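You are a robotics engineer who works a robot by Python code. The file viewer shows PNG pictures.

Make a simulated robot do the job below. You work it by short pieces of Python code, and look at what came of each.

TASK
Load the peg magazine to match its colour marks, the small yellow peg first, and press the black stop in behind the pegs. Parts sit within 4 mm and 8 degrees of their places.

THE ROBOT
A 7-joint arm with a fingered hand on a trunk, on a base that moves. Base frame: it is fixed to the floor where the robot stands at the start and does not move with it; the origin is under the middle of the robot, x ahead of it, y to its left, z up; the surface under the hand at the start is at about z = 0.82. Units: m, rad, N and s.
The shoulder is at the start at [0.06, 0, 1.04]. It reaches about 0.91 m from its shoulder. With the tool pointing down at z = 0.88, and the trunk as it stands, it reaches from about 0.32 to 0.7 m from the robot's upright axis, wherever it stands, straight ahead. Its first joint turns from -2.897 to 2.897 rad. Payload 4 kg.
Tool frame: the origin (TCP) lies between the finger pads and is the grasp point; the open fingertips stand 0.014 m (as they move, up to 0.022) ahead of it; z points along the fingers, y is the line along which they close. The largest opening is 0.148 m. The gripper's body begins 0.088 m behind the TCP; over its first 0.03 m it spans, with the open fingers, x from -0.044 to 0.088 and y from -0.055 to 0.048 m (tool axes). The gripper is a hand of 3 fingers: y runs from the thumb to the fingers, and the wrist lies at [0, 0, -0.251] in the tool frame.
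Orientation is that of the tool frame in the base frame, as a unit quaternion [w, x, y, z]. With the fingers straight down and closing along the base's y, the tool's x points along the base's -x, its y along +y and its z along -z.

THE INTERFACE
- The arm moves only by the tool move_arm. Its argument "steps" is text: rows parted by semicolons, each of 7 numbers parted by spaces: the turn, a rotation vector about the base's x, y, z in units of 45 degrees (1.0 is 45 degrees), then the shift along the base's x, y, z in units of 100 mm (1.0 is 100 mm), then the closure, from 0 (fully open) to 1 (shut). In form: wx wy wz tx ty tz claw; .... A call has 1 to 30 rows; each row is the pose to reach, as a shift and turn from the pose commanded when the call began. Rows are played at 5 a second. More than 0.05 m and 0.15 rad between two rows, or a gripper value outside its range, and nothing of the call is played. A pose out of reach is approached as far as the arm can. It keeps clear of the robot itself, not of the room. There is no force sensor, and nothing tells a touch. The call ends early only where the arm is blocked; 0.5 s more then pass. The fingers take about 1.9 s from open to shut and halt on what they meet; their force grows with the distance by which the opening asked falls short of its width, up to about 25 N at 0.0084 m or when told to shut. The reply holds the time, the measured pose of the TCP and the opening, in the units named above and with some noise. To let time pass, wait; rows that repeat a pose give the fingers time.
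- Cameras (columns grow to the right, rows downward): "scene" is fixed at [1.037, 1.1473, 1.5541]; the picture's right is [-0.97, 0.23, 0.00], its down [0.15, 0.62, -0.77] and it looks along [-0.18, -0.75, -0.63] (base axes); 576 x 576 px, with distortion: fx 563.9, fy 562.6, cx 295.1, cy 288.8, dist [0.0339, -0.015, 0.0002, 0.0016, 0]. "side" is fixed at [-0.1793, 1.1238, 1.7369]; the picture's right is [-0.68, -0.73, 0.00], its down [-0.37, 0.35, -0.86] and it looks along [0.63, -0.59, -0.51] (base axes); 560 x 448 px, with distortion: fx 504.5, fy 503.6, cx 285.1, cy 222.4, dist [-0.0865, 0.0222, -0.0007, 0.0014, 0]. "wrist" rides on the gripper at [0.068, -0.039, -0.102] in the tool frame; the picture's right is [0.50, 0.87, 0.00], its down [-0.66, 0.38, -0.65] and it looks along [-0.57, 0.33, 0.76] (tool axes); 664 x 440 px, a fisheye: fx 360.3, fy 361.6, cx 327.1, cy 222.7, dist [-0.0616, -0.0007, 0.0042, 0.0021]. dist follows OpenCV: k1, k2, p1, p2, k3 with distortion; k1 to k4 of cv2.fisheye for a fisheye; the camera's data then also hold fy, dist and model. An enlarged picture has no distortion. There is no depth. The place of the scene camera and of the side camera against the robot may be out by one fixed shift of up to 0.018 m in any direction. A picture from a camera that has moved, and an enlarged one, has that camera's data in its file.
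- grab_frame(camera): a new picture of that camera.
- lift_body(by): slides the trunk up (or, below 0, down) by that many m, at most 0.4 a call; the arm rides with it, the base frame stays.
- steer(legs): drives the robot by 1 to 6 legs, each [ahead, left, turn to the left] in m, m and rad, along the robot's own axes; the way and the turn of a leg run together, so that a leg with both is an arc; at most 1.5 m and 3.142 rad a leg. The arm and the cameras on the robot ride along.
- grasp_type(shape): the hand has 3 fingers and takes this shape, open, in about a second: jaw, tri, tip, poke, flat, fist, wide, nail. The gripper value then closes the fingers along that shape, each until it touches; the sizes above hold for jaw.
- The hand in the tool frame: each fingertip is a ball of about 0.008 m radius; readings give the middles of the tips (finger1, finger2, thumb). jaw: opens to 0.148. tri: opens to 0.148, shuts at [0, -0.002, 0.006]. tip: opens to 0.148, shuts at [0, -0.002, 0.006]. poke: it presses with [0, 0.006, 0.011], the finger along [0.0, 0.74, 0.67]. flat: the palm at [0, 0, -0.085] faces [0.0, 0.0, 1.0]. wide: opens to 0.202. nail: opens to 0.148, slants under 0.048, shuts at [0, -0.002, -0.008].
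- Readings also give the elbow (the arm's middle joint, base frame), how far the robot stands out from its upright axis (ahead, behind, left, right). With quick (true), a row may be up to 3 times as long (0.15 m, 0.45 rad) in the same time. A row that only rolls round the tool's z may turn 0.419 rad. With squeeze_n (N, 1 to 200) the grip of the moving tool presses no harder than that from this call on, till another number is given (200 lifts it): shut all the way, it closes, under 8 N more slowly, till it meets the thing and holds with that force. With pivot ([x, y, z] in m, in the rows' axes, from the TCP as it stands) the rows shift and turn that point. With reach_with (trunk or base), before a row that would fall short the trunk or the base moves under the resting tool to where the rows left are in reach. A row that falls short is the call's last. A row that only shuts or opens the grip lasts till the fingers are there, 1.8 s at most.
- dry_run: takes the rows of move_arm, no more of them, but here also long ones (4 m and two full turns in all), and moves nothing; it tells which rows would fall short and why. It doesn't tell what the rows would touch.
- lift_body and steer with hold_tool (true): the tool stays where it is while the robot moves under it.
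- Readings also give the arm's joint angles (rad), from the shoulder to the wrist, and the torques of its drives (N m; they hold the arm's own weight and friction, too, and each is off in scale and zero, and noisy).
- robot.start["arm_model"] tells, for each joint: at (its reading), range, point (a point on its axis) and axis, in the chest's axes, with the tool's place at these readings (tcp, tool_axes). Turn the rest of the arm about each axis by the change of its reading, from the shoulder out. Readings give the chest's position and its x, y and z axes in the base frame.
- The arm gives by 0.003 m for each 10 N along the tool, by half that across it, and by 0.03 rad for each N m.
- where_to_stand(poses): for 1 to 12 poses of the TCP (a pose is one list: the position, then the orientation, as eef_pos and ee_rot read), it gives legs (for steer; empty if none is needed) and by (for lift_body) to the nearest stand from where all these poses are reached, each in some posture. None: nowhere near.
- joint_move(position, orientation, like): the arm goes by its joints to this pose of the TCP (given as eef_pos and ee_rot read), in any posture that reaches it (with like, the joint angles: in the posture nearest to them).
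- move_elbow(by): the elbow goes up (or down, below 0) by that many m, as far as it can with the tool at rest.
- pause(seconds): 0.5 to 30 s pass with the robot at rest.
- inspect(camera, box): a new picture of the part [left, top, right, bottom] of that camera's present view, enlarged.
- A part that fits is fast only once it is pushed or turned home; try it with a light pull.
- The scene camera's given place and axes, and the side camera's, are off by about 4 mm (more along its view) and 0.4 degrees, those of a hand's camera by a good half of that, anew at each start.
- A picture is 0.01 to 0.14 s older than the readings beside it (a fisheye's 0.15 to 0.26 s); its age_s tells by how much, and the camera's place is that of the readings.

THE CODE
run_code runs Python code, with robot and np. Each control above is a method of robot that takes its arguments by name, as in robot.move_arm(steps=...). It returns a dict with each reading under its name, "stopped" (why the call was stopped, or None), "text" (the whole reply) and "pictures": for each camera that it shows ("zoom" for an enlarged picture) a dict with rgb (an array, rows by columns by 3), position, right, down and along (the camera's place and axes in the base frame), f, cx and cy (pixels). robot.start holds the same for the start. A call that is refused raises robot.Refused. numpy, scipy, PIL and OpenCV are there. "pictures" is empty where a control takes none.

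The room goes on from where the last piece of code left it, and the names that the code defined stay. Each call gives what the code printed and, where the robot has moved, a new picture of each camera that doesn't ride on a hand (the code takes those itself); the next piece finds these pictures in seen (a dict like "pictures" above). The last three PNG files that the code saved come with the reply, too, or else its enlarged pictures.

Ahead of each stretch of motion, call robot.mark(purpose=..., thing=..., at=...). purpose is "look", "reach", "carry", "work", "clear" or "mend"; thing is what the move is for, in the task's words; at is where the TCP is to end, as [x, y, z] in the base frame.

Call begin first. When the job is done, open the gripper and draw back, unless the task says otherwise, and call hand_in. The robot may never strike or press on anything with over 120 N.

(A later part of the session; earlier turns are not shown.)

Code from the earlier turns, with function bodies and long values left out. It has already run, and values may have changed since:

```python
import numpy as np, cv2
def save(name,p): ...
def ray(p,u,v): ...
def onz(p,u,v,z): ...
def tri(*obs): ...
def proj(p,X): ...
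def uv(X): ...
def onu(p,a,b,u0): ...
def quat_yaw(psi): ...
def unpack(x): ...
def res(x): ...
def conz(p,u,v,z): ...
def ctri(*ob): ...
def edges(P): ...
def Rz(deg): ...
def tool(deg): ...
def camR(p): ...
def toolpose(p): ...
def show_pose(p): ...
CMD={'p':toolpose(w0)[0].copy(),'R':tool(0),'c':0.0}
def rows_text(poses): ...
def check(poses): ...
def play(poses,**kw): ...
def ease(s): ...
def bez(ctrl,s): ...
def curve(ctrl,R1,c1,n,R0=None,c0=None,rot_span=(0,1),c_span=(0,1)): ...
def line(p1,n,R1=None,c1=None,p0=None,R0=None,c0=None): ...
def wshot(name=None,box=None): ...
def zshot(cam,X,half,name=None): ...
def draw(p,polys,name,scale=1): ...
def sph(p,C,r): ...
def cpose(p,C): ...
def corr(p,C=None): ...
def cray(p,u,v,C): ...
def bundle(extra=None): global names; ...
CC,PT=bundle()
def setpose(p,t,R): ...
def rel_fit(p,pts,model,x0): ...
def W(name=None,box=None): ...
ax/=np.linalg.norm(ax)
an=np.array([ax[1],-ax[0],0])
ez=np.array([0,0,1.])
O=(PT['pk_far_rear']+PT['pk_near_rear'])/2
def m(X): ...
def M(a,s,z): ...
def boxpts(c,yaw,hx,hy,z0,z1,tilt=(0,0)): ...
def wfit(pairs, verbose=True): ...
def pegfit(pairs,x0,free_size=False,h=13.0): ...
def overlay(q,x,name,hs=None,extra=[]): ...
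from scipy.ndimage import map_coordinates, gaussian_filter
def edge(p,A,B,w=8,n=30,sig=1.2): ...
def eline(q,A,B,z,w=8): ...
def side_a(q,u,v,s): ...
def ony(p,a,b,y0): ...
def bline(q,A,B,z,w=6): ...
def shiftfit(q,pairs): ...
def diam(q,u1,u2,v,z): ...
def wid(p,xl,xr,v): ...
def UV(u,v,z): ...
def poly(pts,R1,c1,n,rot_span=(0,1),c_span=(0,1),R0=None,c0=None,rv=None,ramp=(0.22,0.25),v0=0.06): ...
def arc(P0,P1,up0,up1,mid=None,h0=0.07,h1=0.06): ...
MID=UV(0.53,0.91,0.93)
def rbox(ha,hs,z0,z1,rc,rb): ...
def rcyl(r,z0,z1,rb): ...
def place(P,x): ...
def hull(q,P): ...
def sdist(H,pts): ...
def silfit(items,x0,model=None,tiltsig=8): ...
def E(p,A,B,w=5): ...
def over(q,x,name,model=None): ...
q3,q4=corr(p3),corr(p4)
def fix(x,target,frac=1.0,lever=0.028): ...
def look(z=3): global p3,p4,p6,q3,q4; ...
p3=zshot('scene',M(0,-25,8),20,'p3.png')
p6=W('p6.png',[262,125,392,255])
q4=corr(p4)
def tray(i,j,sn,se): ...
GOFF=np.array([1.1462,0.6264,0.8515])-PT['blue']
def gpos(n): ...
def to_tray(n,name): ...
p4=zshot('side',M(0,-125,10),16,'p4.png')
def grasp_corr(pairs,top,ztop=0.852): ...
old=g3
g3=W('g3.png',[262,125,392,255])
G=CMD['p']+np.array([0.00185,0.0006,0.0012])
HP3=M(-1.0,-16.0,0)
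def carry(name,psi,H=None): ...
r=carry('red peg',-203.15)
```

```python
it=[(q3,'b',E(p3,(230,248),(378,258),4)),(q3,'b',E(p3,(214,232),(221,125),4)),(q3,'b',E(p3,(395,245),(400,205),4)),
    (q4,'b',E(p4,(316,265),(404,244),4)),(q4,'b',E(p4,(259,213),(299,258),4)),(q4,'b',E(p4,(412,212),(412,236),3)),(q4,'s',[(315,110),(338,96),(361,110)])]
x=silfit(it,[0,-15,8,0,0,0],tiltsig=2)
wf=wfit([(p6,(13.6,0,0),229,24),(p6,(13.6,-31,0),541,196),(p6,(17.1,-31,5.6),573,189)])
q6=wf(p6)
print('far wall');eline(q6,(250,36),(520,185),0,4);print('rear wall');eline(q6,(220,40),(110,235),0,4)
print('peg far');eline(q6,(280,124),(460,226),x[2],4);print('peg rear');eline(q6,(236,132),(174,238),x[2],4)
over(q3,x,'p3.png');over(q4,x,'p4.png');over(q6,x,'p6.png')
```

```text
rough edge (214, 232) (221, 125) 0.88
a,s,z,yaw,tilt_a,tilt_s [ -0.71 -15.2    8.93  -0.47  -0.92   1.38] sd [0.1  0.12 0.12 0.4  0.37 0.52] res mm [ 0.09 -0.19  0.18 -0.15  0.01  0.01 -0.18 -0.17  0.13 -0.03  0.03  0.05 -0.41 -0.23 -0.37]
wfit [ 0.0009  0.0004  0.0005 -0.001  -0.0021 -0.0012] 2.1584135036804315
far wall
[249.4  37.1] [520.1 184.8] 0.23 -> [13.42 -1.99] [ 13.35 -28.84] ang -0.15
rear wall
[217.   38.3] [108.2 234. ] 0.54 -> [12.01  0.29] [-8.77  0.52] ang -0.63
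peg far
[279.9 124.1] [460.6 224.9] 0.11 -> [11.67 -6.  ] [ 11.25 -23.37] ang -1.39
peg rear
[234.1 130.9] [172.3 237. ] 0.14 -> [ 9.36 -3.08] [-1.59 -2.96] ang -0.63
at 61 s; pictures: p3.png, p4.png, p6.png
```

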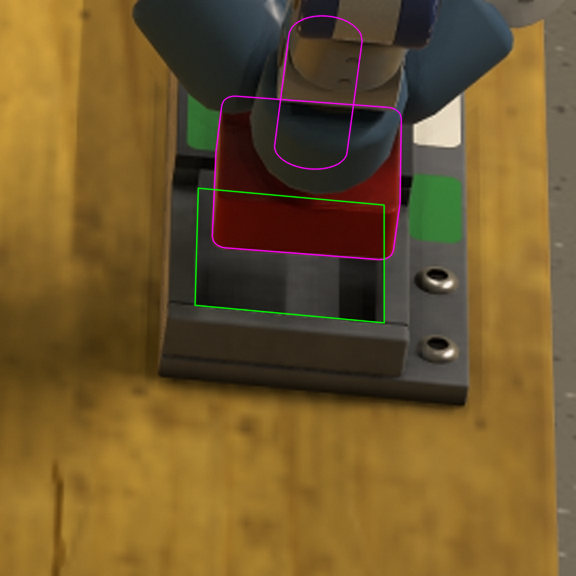

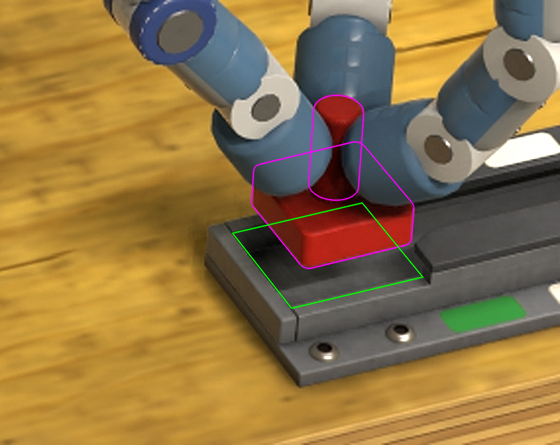

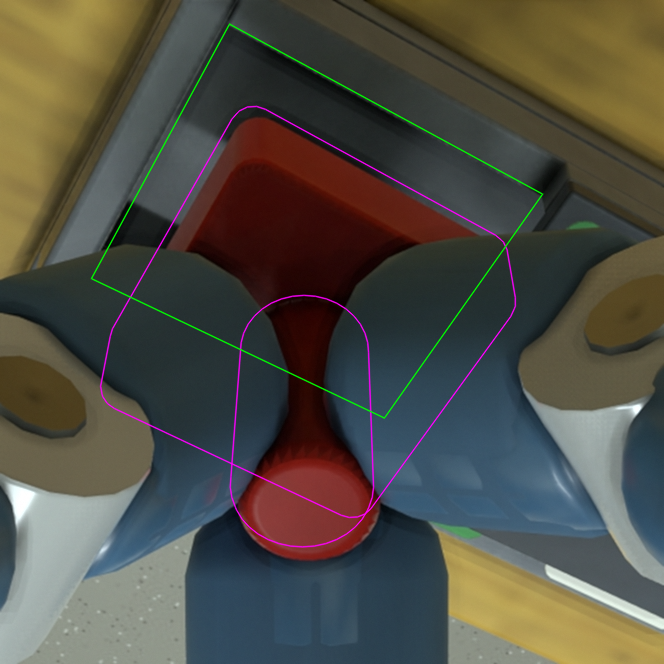

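```python
def insert(x,press=0.4):
    T,RT=fix(x,[0,-15.3,-6.5-press]); P0=CMD['p'].copy(); d=T-P0; dxy=d*[1,1,0]
    pa=[(P0+dxy*k+ez*d[2]*j,RT,1.0) for k,j in ((0.85,0.12),(1,0.35),(1,0.62),(1,0.86),(1,1))]
    return play(pa)
r=insert([-0.75,-15.2,8.8,-0.8,0,0]); look()
```

```text
{'stopped': None, 'time_s': 62.5, 'eef_pos': [0.5249, 0.1633, 0.8517], 'ee_rot': [0.0, 0.981, -0.195, 0.002], 'grip_width': 0.0116, 'joint angles': [0.857, 0.977, -0.564, 1.538, 0.654, 0.822, -0.082], 'joint torques': [-0.31, -16.69, -3.12, -3.79, 0.09, 0.02, 0.01], 'fingertips': [[0.009, 0.0053, 0.0038], [-0.0081, 0.0036, 0.0044], [0.0004, -0.0118, 0.0042]]}
at 63 s; pictures: scene, side, p6.png, p3.png, p4.png
```

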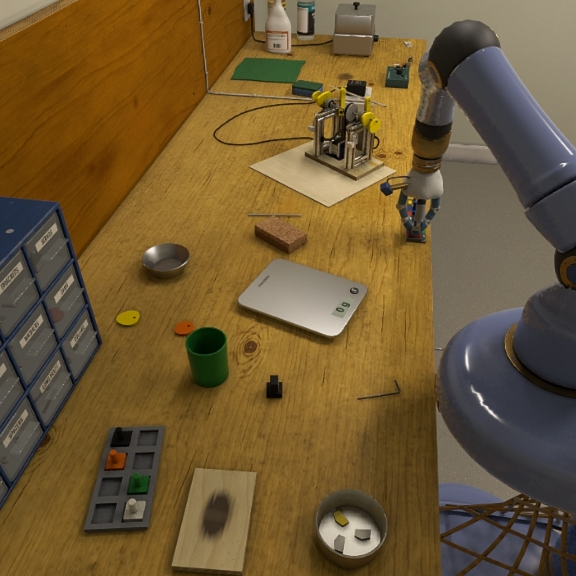

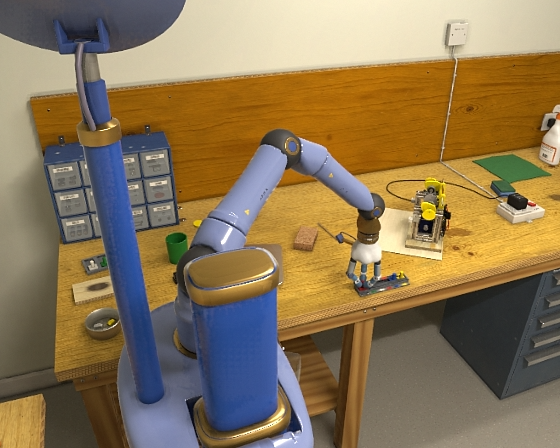

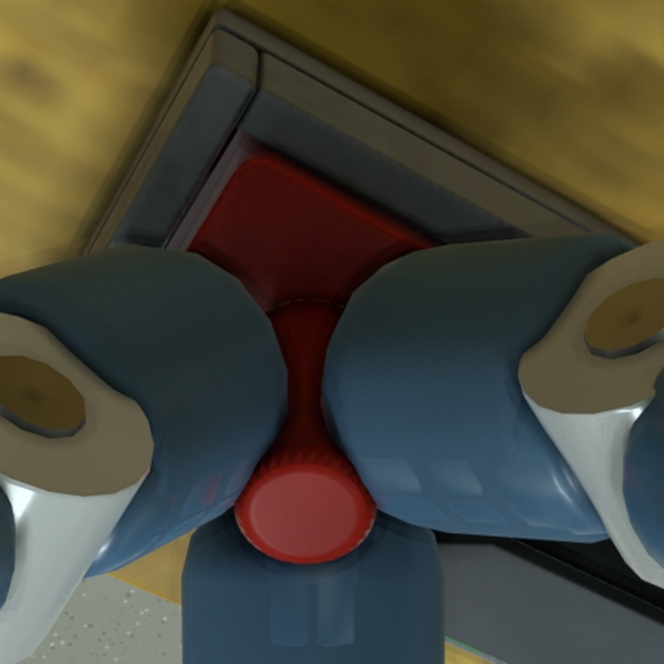

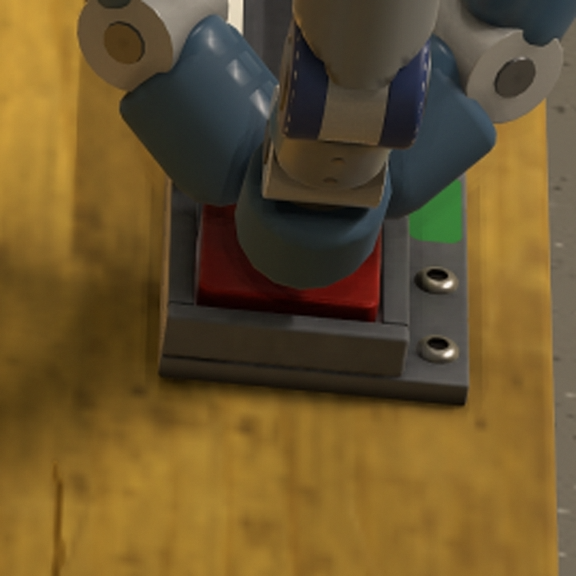

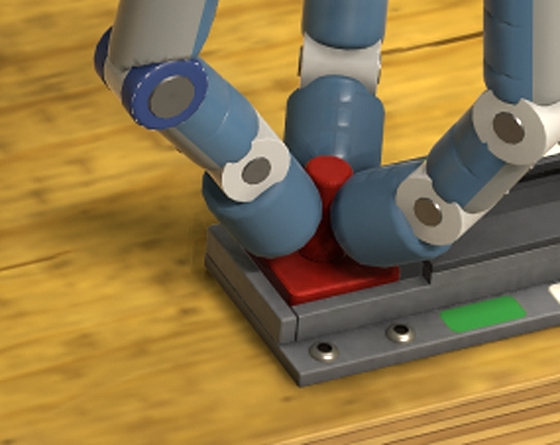

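```python
def slide(name,top_px,s_goal,n):
    s_now=m(onz(q4,*top_px,O[2]+0.0234)); print('now',s_now)
    P1=CMD['p']+((s_goal-s_now[1])*ax-0.3*an)/1000
    robot.mark(purpose='work',thing=name,at=list(P1))
    return play(poly([CMD['p'],P1],CMD['R'],1.0,n,ramp=(0.4,0.3),v0=0.25))
r=slide('red peg',(328,169),-94.6,9)
p6=W('p6.png',[262,125,392,255]); p4=zshot('side',M(0,-112,10),18,'p4.png')
```

```text
now [ -0.37 -13.59  23.4 ]
{'stopped': None, 'time_s': 64.7, 'eef_pos': [0.4934, 0.0896, 0.8511], 'ee_rot': [-0.001, 0.981, -0.195, 0.002], 'grip_width': 0.0119, 'joint angles': [1.002, 1.171, -0.571, 1.094, 0.62, 1.038, 0.002], 'joint torques': [0.54, -18.75, -3.45, -4.79, 0.09, -0.7, -0.04], 'fingertips': [[0.0081, 0.004, 0.0037], [-0.0081, 0.0036, 0.0044], [0.0, -0.0127, 0.005]]}
at 65 s; pictures: scene, side, p6.png, p4.png
```

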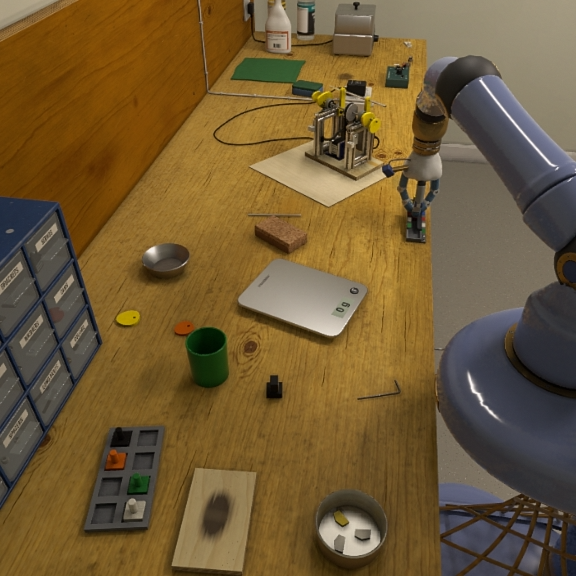

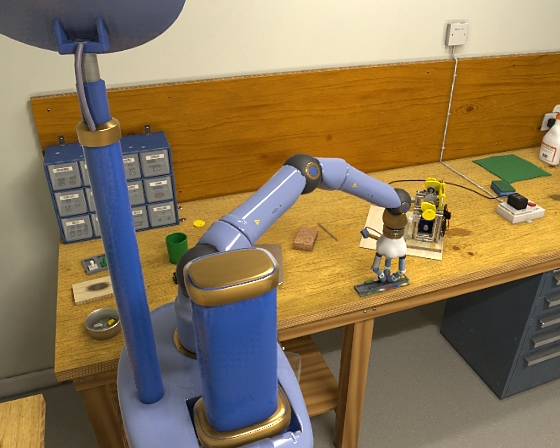

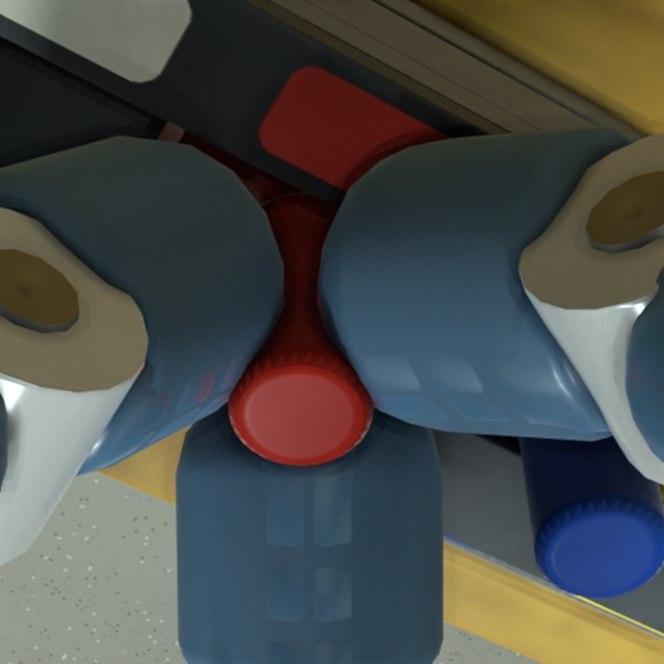

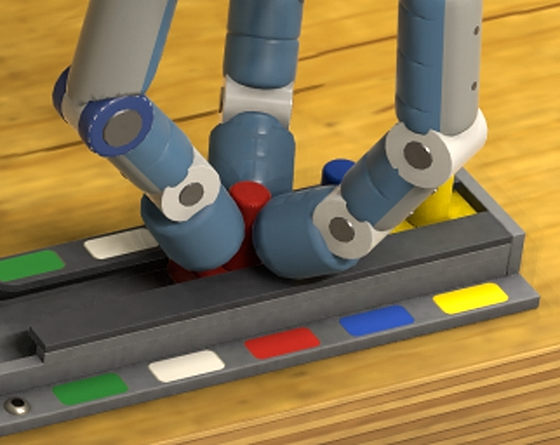

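```python
print('red',m(onz(corr(p4),248,192,O[2]+0.0234)))
def gpos(n): P=PT[n]+GOFF+[0.0013,0.0004,0]; P[2]=0.8524; return P
def to_tray(n,name):
    P=CMD['p'].copy(); G=gpos(n)
    robot.mark(purpose='clear',thing=name[0],at=list(P+[0,0,0.03]))
    play([(P,CMD['R'],0.85)])
    pa=poly(arc(P,G,0.028,0.028,mid=MID,h0=0.06,h1=0.07),tool(-101),0.83,29,rot_span=(0.15,0.8),c0=0.85,c_span=(0.1,0.4),v0=0.03); print(check(pa))
    robot.mark(purpose='reach',thing=name[1],at=list(G))
    return play(pa+[pa[-1]])
r=to_tray('white',('red peg','white peg'))
g3=W('g3.png',[262,125,392,255]); g0=W('g0.png',[212,65,442,295]); p4=zshot('side',M(0,-112,10),18,'p4.png')
```

```text
red [ -0.4  -93.32  23.4 ]
{'stopped': None, 'time_s': 66.1, 'eef_pos': [0.4919, 0.0881, 0.8495], 'ee_rot': [0.0, 0.981, -0.195, 0.002], 'grip_width': 0.0222, 'joint angles': [1.004, 1.175, -0.569, 1.093, 0.621, 1.035, 0.0], 'joint torques': [0.19, -19.71, -3.51, -5.04, 0.04, 0.11, -0.02], 'fingertips': [[0.0128, 0.0071, 0.0037], [-0.0123, 0.0049, 0.0038], [0.0006, -0.0163, 0.0037]]}
[np.float64(0.044649287117019126), 0.126508196210821]
{'stopped': None, 'time_s': 72.2, 'eef_pos': [1.1627, 0.7039, 0.8529], 'ee_rot': [0.002, 0.772, 0.635, -0.002], 'grip_width': 0.0249, 'joint angles': [-0.476, 1.183, -0.188, 0.92, 0.197, 1.054, 0.133], 'joint torques': [0.42, -21.1, -1.13, -5.58, 0.04, -0.01, -0.06], 'fingertips': [[0.0184, 0.0096, 0.0061], [-0.0182, 0.0102, 0.0062], [-0.0003, -0.0204, 0.0061]]}
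at 72 s; pictures: scene, side, g3.png, g0.png, p4.png
```

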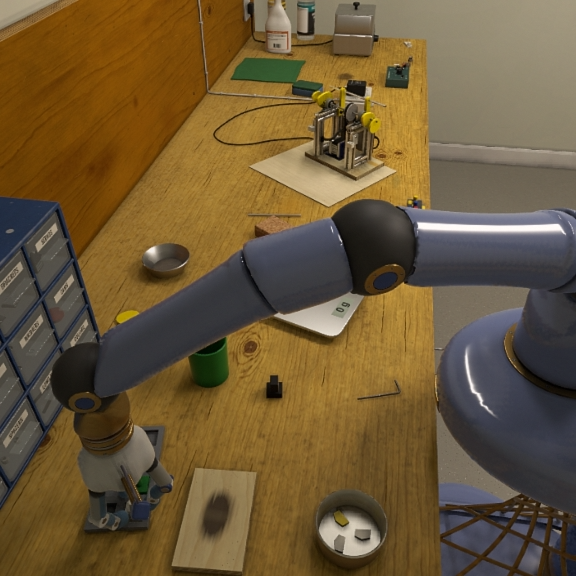

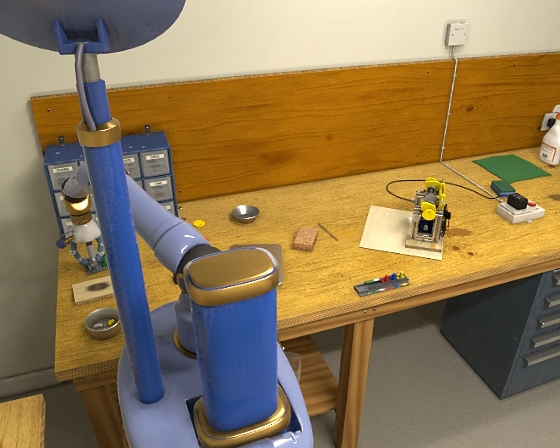

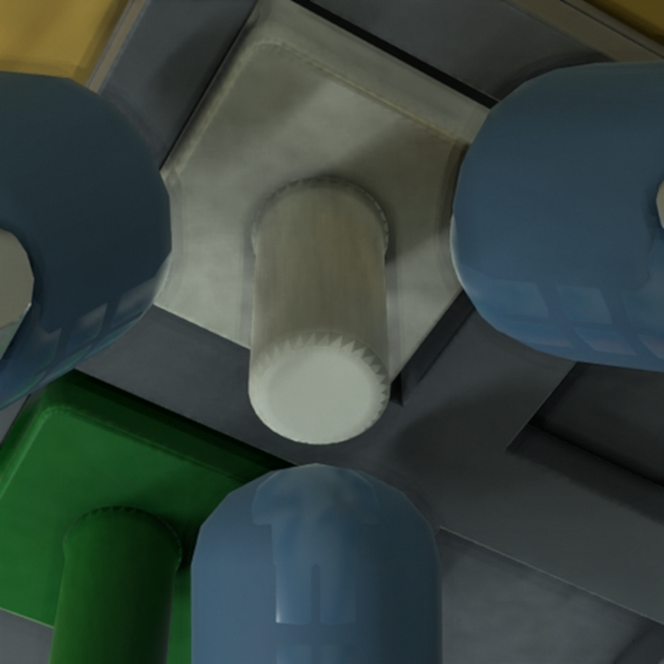

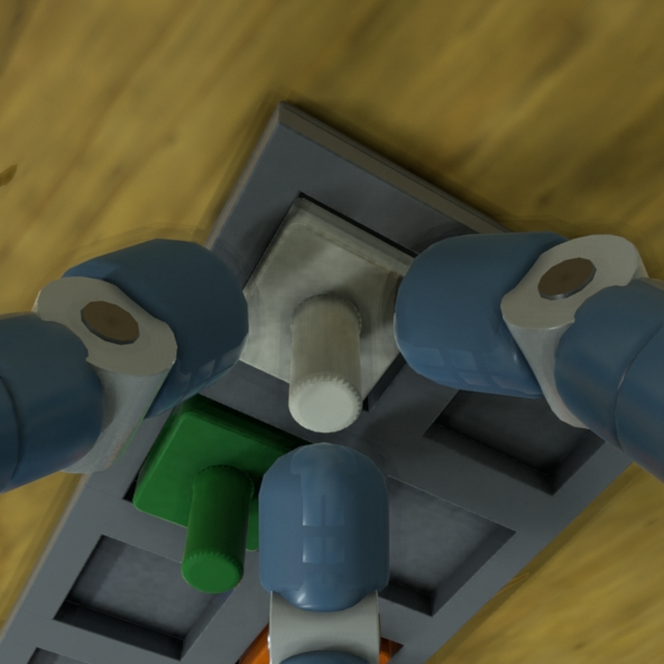

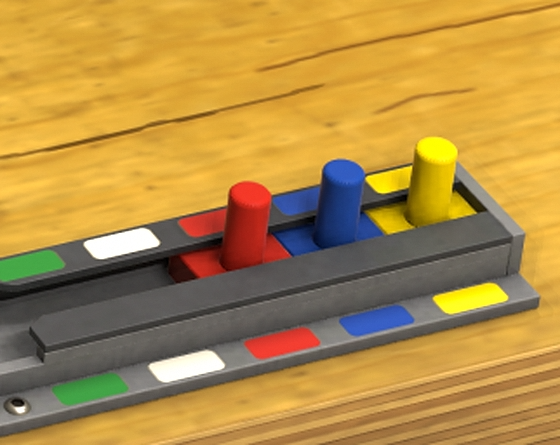

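```python
REF=CMD['R'].inv().apply(onz(corr(g3),314,415,CMD['p'][2]-0.0005)-CMD['p']); print(REF)
d=grasp_corr([(g0,tray(0,2,-1,1),299,192),(g0,tray(0,2,1,-1),367,411),(g0,tray(1,2,-1,-1),422,435),(g0,tray(1,2,1,-1),553,495),(g0,tray(1,1,1,1),516,531),(g0,tray(1,1,1,-1),432,617),(g0,tray(0,0,-1,1),103,535),(g0,tray(0,1,-1,-1),122,498),(g3,tray(1,2,-1,-1),506,449)],(g3,319,387))
e=bline(corr(g3),(162,308),(245,346),0.8315,4);e=bline(corr(g3),(398,371),(456,297),0.8315,4)
l,r_=wid(g3,249,391,387);print(l,r_,r_-l)
```

```text
[-0.0008  0.0011  0.0005]
off [-0.0003 -0.0013  0.0026] res [ 5.2 -2.9  3.  -0.  -1.8  1.  -2.9  2.4 -0.3  2.3 -1.6  1.1 -2.4 -3.2  1.5 -1.2 -2.4  1.3]
rel [-0.0001  0.0011  0.003 ] move [ 0.0001  0.0007 -0.0025]
0.06 [1.1512 0.6947 0.8315] [1.1588 0.6932 0.8315] 78.75
0.09 [1.1719 0.6949 0.8315] [1.1736 0.7035 0.8315] 78.45
248.3022997334599 390.06221334155305 141.75991360809314
at 72 s; pictures: none, as the robot has not moved
```

```python
G=CMD['p']+np.array([0.0001,0.0008,-0.0022])
r=play([(G,CMD['R'],0.85),(G,CMD['R'],0.87),(G,CMD['R'],1.0)],squeeze_n=12)
g4=W('g4.png',[262,125,392,255])
```

```text
{'stopped': None, 'time_s': 74.2, 'eef_pos': [1.1609, 0.7039, 0.8513], 'ee_rot': [0.002, 0.772, 0.635, -0.001], 'grip_width': 0.008, 'joint angles': [-0.478, 1.185, -0.188, 0.925, 0.197, 1.047, 0.134], 'joint torques': [0.21, -20.72, -1.22, -5.87, 0.05, 0.1, -0.02], 'fingertips': [[0.0093, 0.0035, 0.0049], [-0.0092, 0.0056, 0.0049], [-0.0002, -0.0099, 0.0055]]}
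at 74 s; pictures: scene, side, g4.png
```

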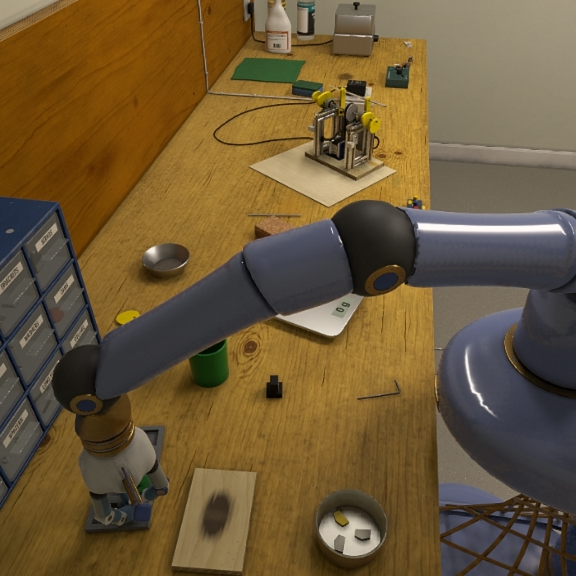

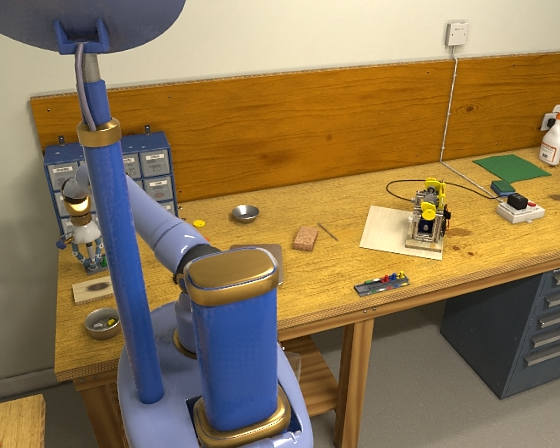

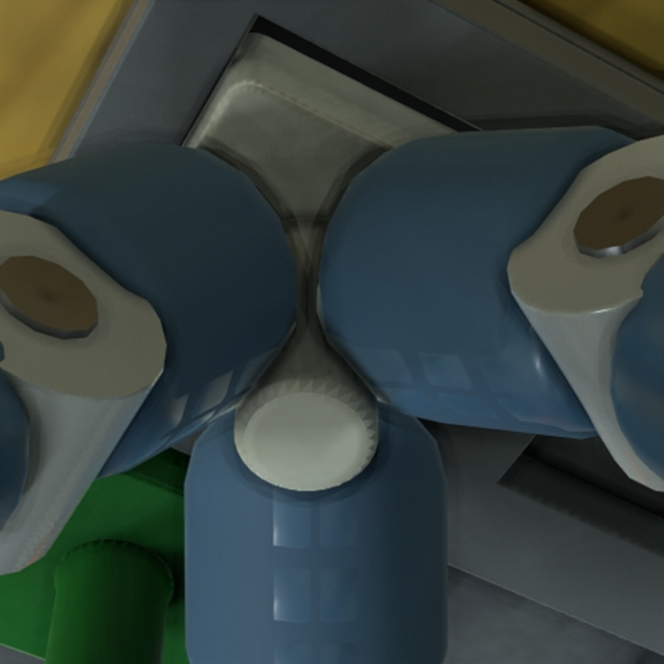

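```python
HP3=M(-0.5,-16.3,0); HP3[2]=0.866
r=carry('white peg',-202.2); look()
```

```text
[np.float64(0.0451754287720714), 0.12704195781123012]
{'stopped': None, 'time_s': 79.8, 'eef_pos': [0.524, 0.1628, 0.8655], 'ee_rot': [-0.002, 0.981, -0.192, -0.001], 'grip_width': 0.0077, 'joint angles': [0.834, 0.962, -0.6, 1.536, 0.656, 0.859, -0.086], 'joint torques': [0.2, -17.73, -3.74, -4.24, 0.08, 0.02, -0.06], 'fingertips': [[0.0077, 0.0038, 0.0055], [-0.0086, 0.0052, 0.0048], [-0.0002, -0.0099, 0.0055]]}
at 80 s; pictures: scene, side, p6.png, p3.png, p4.png
```

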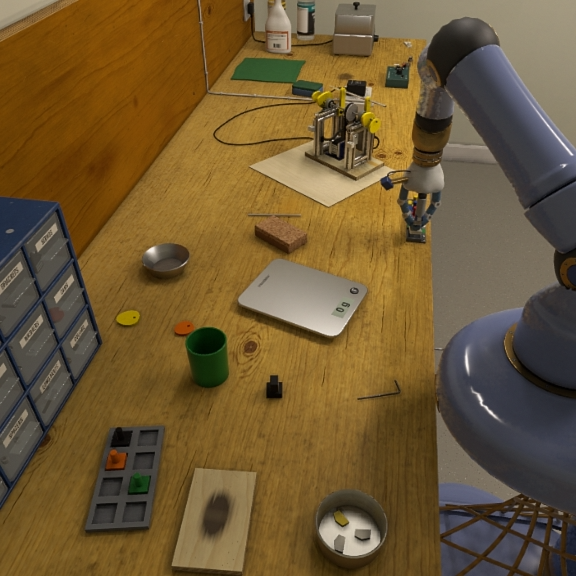

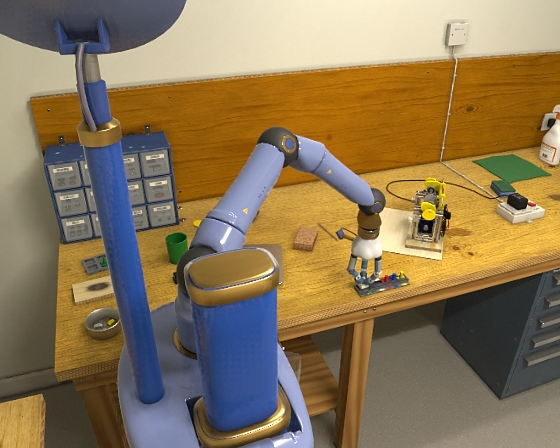

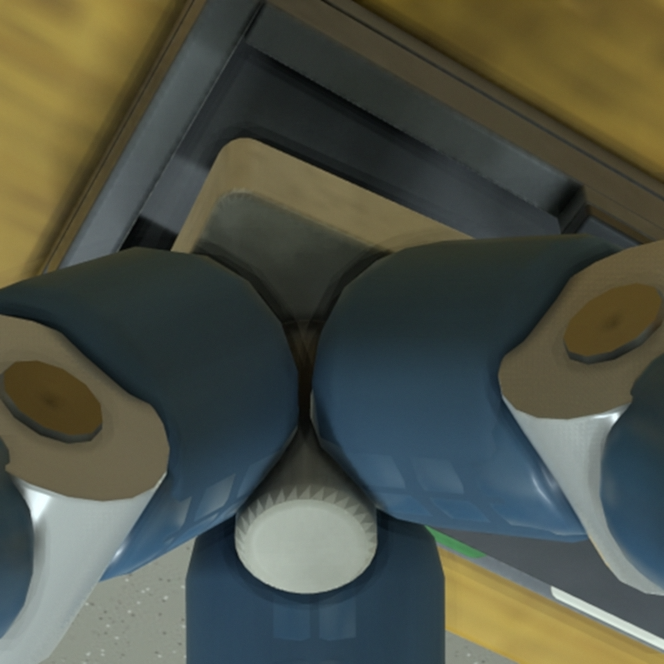

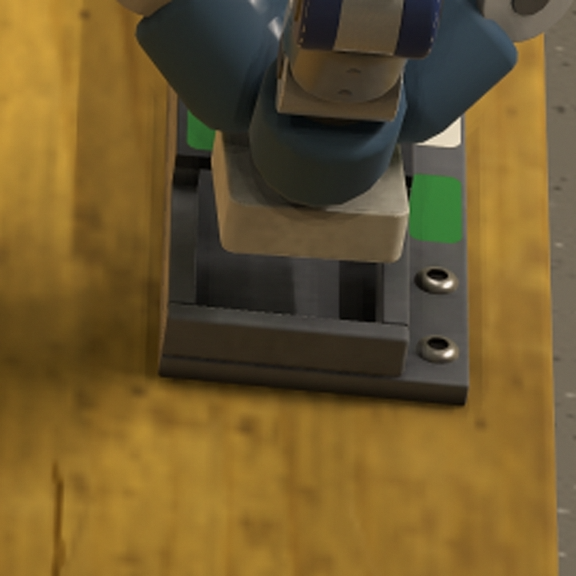

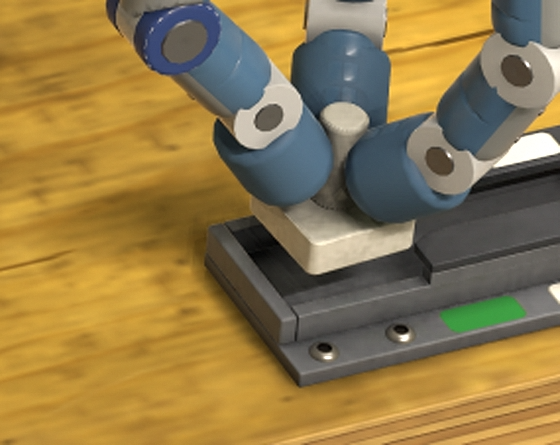

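```python
it=[(q3,'b',E(p3,(238,253),(385,261),4)),(q3,'b',E(p3,(220,235),(213,180),4)),(q3,'b',E(p3,(403,250),(408,220),4)),
    (q4,'b',E(p4,(324,273),(406,248),4)),(q4,'b',E(p4,(257,220),(305,268),4)),(q4,'b',E(p4,(414,224),(414,240),3)),(q4,'s',[(320,116),(344,102),(368,116)])]
x=silfit(it,[0,-15,8,0,0,0],tiltsig=2)
wf=wfit([(p6,(13.6,0,0),245,38),(p6,(13.6,-31,0),560,217),(p6,(17.1,-31,5.6),592,215)])
q6=wf(p6)
print('far wall');eline(q6,(265,51),(540,208),0,4);print('rear wall');eline(q6,(236,54),(125,240),0,4)
print('peg far');eline(q6,(265,143),(455,230),x[2],4);print('peg rear');eline(q6,(221,153),(176,240),x[2],4)
over(q3,x,'p3.png');over(q4,x,'p4.png');over(q6,x,'p6.png')
```

```text
a,s,z,yaw,tilt_a,tilt_s [ -0.97 -14.89   8.01   4.72   1.02  -1.45] sd [0.1  0.12 0.11 0.47 0.39 0.52] res mm [-0.05 -0.06  0.12  0.04  0.06  0.08 -0.11 -0.04  0.07  0.06  0.06  0.05 -0.1  -0.05 -0.09]
wfit [ 0.0003  0.0018 -0.0025  0.0009 -0.001   0.0003] 0.4601794591661787
far wall
[263.9  53. ] [539.7 208.6] 0.11 -> [13.3 -1.9] [ 13.29 -29.06] ang -0.02
rear wall
[233.7  52.6] [123.9 239.3] 0.72 -> [12.08  0.21] [-7.55  0.39] ang -0.53
peg far
[264.7 143.7] [455.4 229.2] 0.05 -> [ 9.93 -4.11] [ 11.32 -21.15] ang 4.66
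peg rear
[218.8 151.9] [175.4 239.7] 0.1 -> [ 7.48 -1.33] [-1.15 -1.94] ang 4.04
at 80 s; pictures: p3.png, p4.png, p6.png
```

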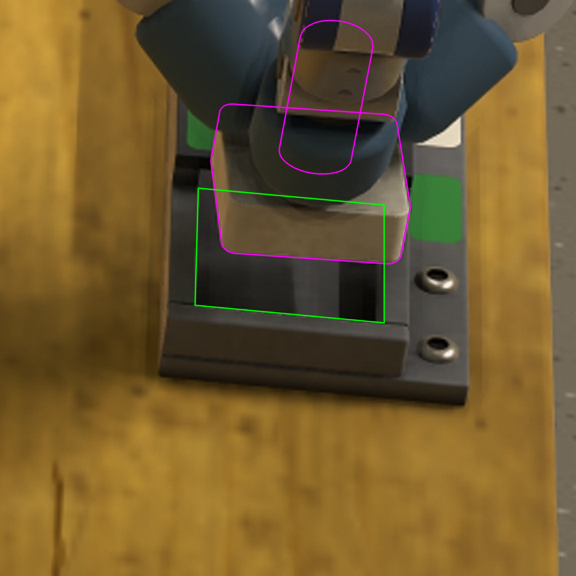

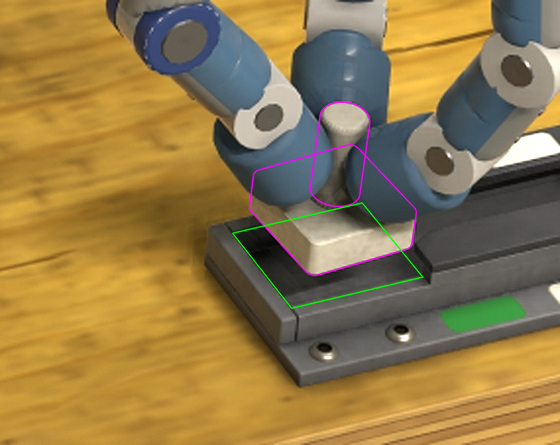

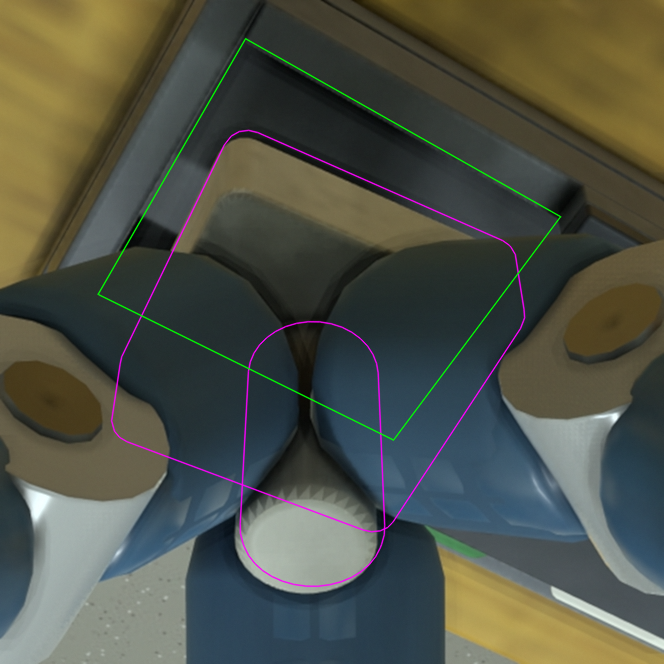

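```python
T,RT=fix([-1.0,-14.9,8.0,4.5,0.6,-0.9],[0,-15.3,1.8])
r=play(line(T,3,R1=RT)); look()
```

```text
{'stopped': None, 'time_s': 80.9, 'eef_pos': [0.5262, 0.1619, 0.8599], 'ee_rot': [0.002, 0.973, -0.231, -0.011], 'grip_width': 0.0082, 'joint angles': [0.808, 0.983, -0.621, 1.532, 0.668, 0.848, 0.0], 'joint torques': [0.55, -16.97, -3.83, -4.56, 0.0, 0.14, -0.06], 'fingertips': [[0.0077, 0.0038, 0.0055], [-0.0086, 0.0052, 0.0048], [-0.0005, -0.0117, 0.0043]]}
at 81 s; pictures: scene, side, p6.png, p3.png, p4.png
```

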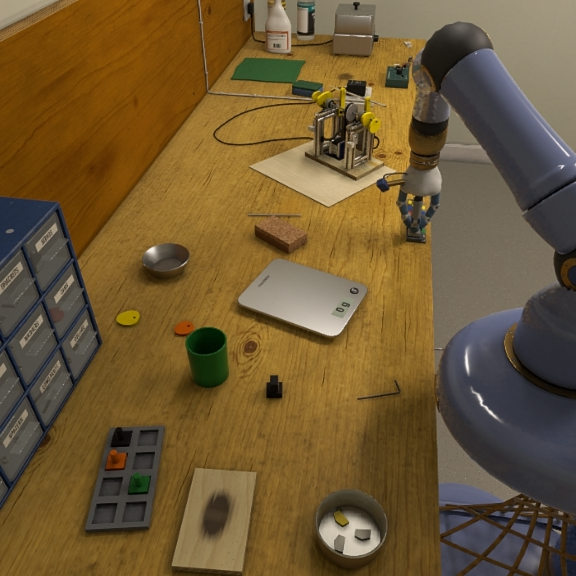

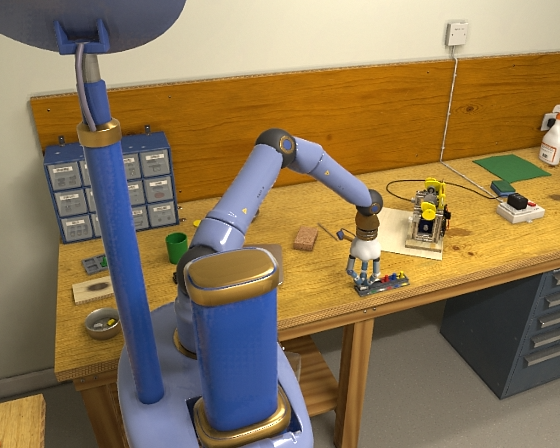

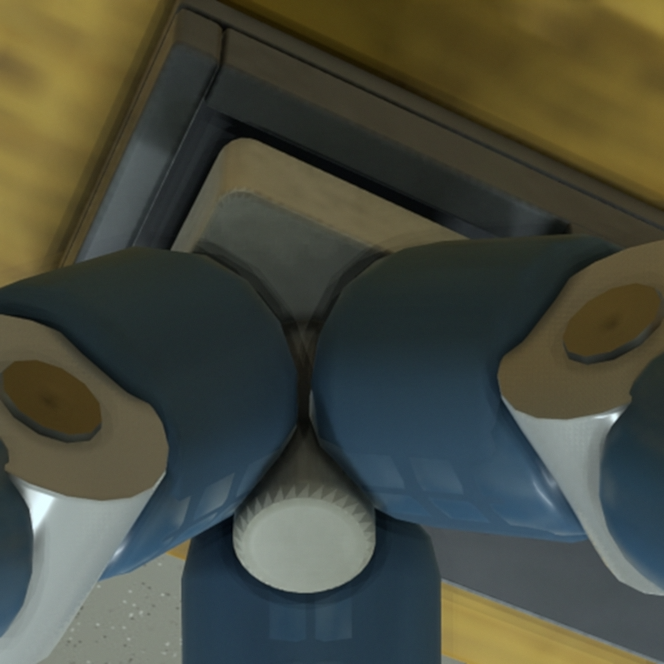

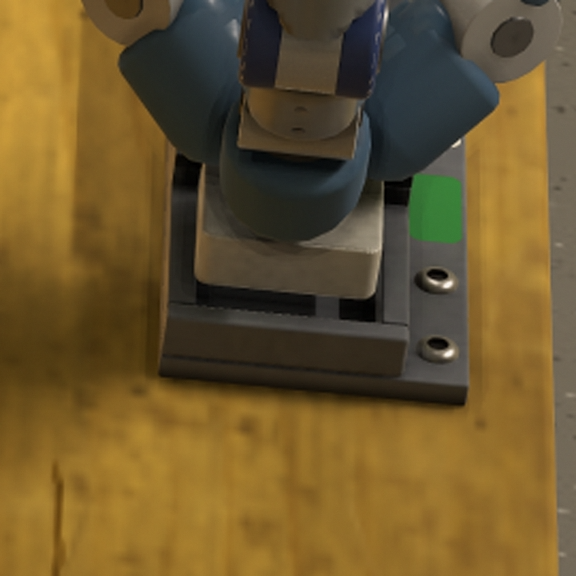

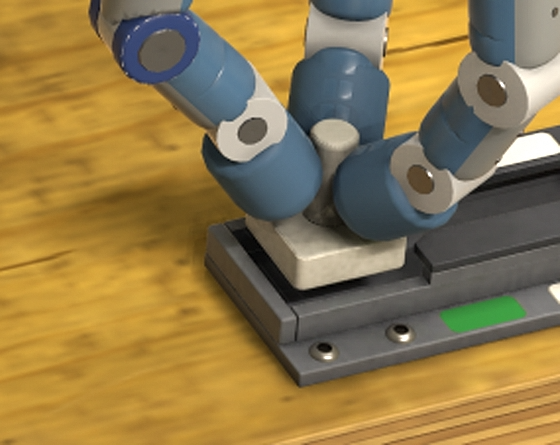

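```python
it=[(q3,'b',E(p3,(212,284),(360,298),4)),(q3,'b',E(p3,(195,268),(197,200),4)),(q3,'b',E(p3,(377,287),(383,252),4)),
    (q4,'b',E(p4,(310,288),(396,268),4)),(q4,'b',E(p4,(251,234),(292,281),4)),(q4,'b',E(p4,(405,242),(405,260),3)),(q4,'s',[(311,134),(335,120),(358,134)])]
x=silfit(it,[0,-15,2,0,0,0],tiltsig=2)
over(q3,x,'p3.png');over(q4,x,'p4.png')
```

```text
a,s,z,yaw,tilt_a,tilt_s [  1.06 -15.04   1.99  -0.19  -0.32  -0.93] sd [0.09 0.12 0.12 0.41 0.37 0.5 ] res mm [ 0.09 -0.02  0.14 -0.05  0.1   0.03 -0.25 -0.15  0.03 -0.    0.07  0.03 -0.25 -0.17 -0.21]
at 81 s; pictures: p3.png, p4.png
```

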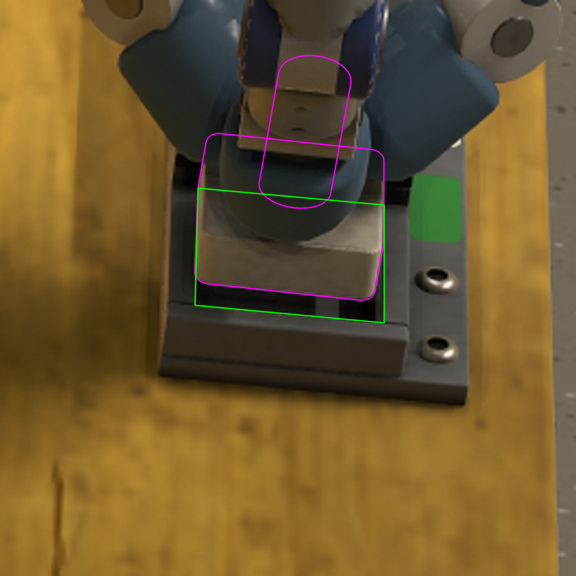

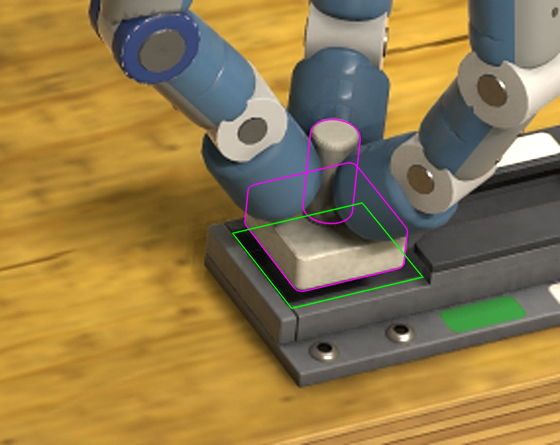

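```python
P0=CMD['p'].copy(); d=(-1.1*an-0.3*ax)/1000
r=play([(P0+d-0.0006*ez,CMD['R'],1.0),(P0+d-0.003*ez,CMD['R'],1.0),(P0+d-0.0065*ez,CMD['R'],1.0),(P0+d-0.0088*ez,CMD['R'],1.0)]); look(); print(CMD['p'])
```

```text
{'stopped': None, 'time_s': 82.0, 'eef_pos': [0.5281, 0.162, 0.8539], 'ee_rot': [0.004, 0.973, -0.231, -0.009], 'grip_width': 0.0078, 'joint angles': [0.813, 0.991, -0.613, 1.532, 0.675, 0.836, -0.005], 'joint torques': [2.51, -12.82, -4.27, -0.76, -0.76, 0.18, -0.06], 'fingertips': [[0.0095, 0.0042, 0.0059], [-0.0077, 0.0051, 0.004], [0.0, -0.0104, 0.0056]]}
[0.5242 0.1639 0.851 ]
at 82 s; pictures: scene, side, p6.png, p3.png, p4.png
```

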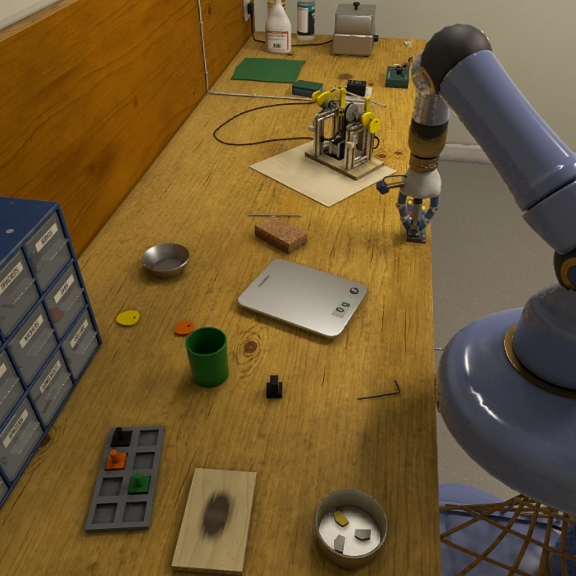

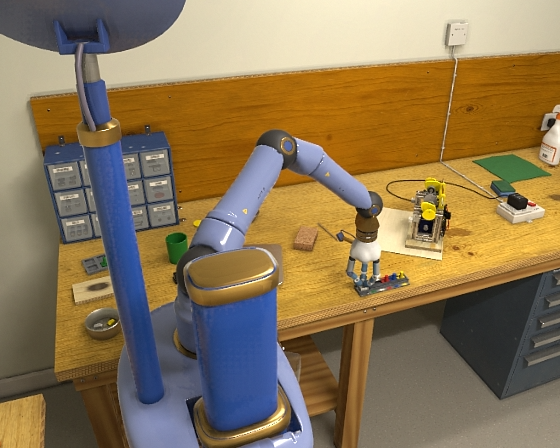

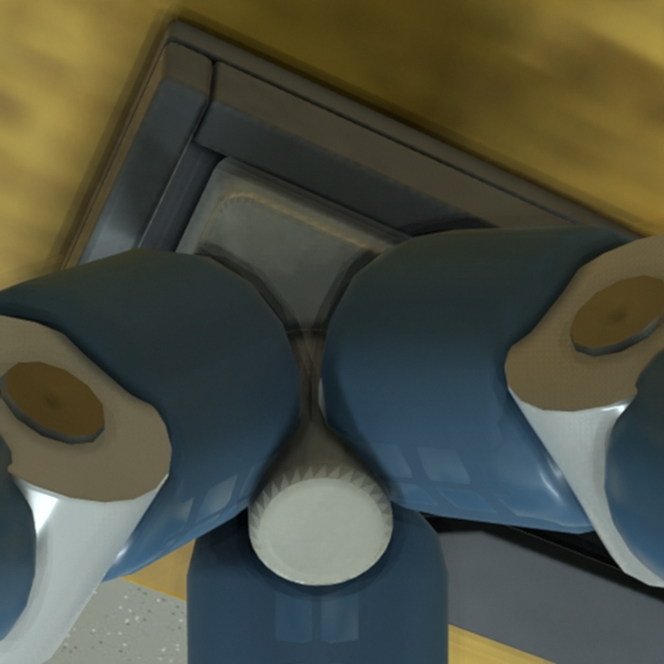

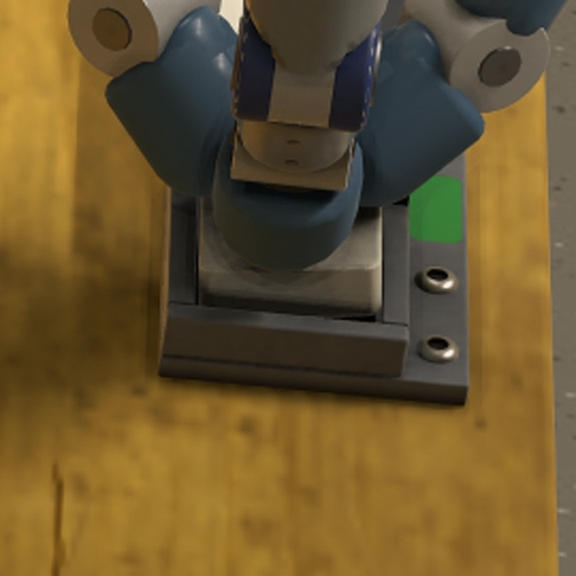

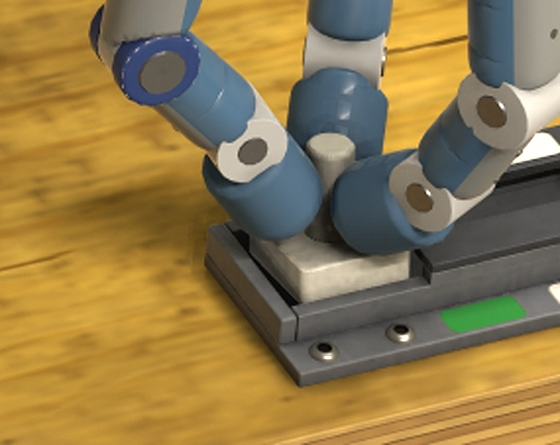

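```python
p3b=p3
it=[(q3,'b',[(199,262),(200,215),(202,290)]),(q3,'b',[(382,300),(382,262),(382,225)]),(q3,'b',[(370,316)]),
    (q4,'b',E(p4,(256,252),(294,296),4)),(q4,'b',E(p4,(409,256),(409,272),3)),(q4,'s',[(307,146),(331,132),(355,146)])]
x=silfit(it,[0,-15,-2,0,0,4],tiltsig=8)
over(q3,x,'p3.png');over(q4,x,'p4.png')
p7=W('p7.png',[285,115,355,185])
```

```text
a,s,z,yaw,tilt_a,tilt_s [ -0.3  -15.72  -2.55   0.85  -0.5    5.6 ] sd [0.09 0.13 0.18 0.41 0.48 0.66] res mm [ 0.16  0.05 -0.29  0.12 -0.15 -0.04  0.03 -0.1   0.24  0.06  0.03 -0.13  0.18 -0.11]
at 82 s; pictures: p3.png, p4.png, p7.png
```

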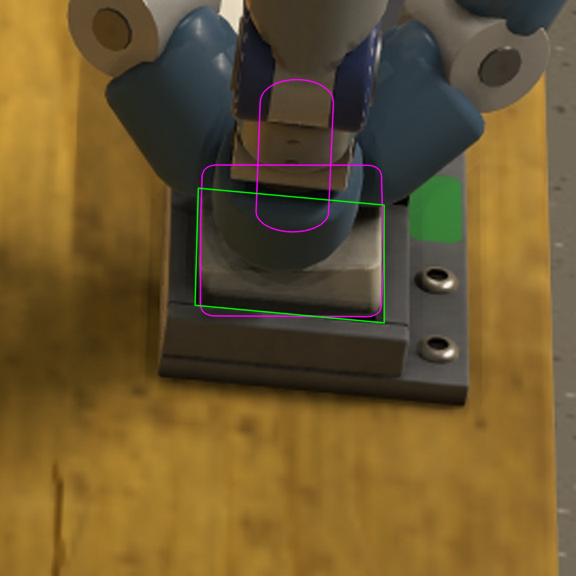

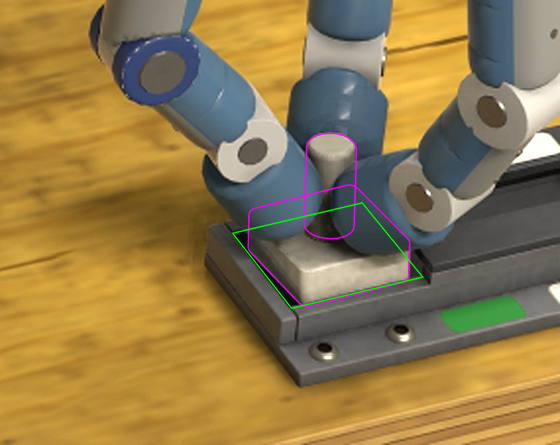

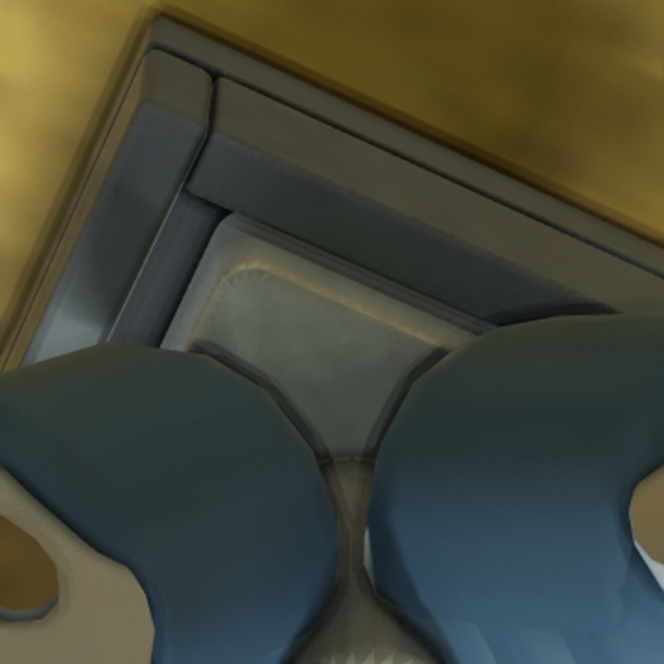

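```python
robot.mark(purpose='mend',thing='white peg',at=list(CMD['p']+0.009*ez))
r=play(line(CMD['p']+0.0085*ez+0.001*an,3)); look(); print(CMD['p'])
```

```text
{'stopped': None, 'time_s': 82.9, 'eef_pos': [0.5258, 0.1636, 0.8596], 'ee_rot': [0.002, 0.973, -0.231, -0.01], 'grip_width': 0.0068, 'joint angles': [0.812, 0.981, -0.62, 1.532, 0.667, 0.848, 0.0], 'joint torques': [-0.01, -17.1, -4.15, -4.66, -0.01, 0.14, 0.01], 'fingertips': [[0.0082, 0.004, 0.0059], [-0.009, 0.0057, 0.0052], [0.0, -0.0104, 0.0056]]}
[0.5252 0.1635 0.8595]
at 83 s; pictures: scene, side, p6.png, p3.png, p4.png
```

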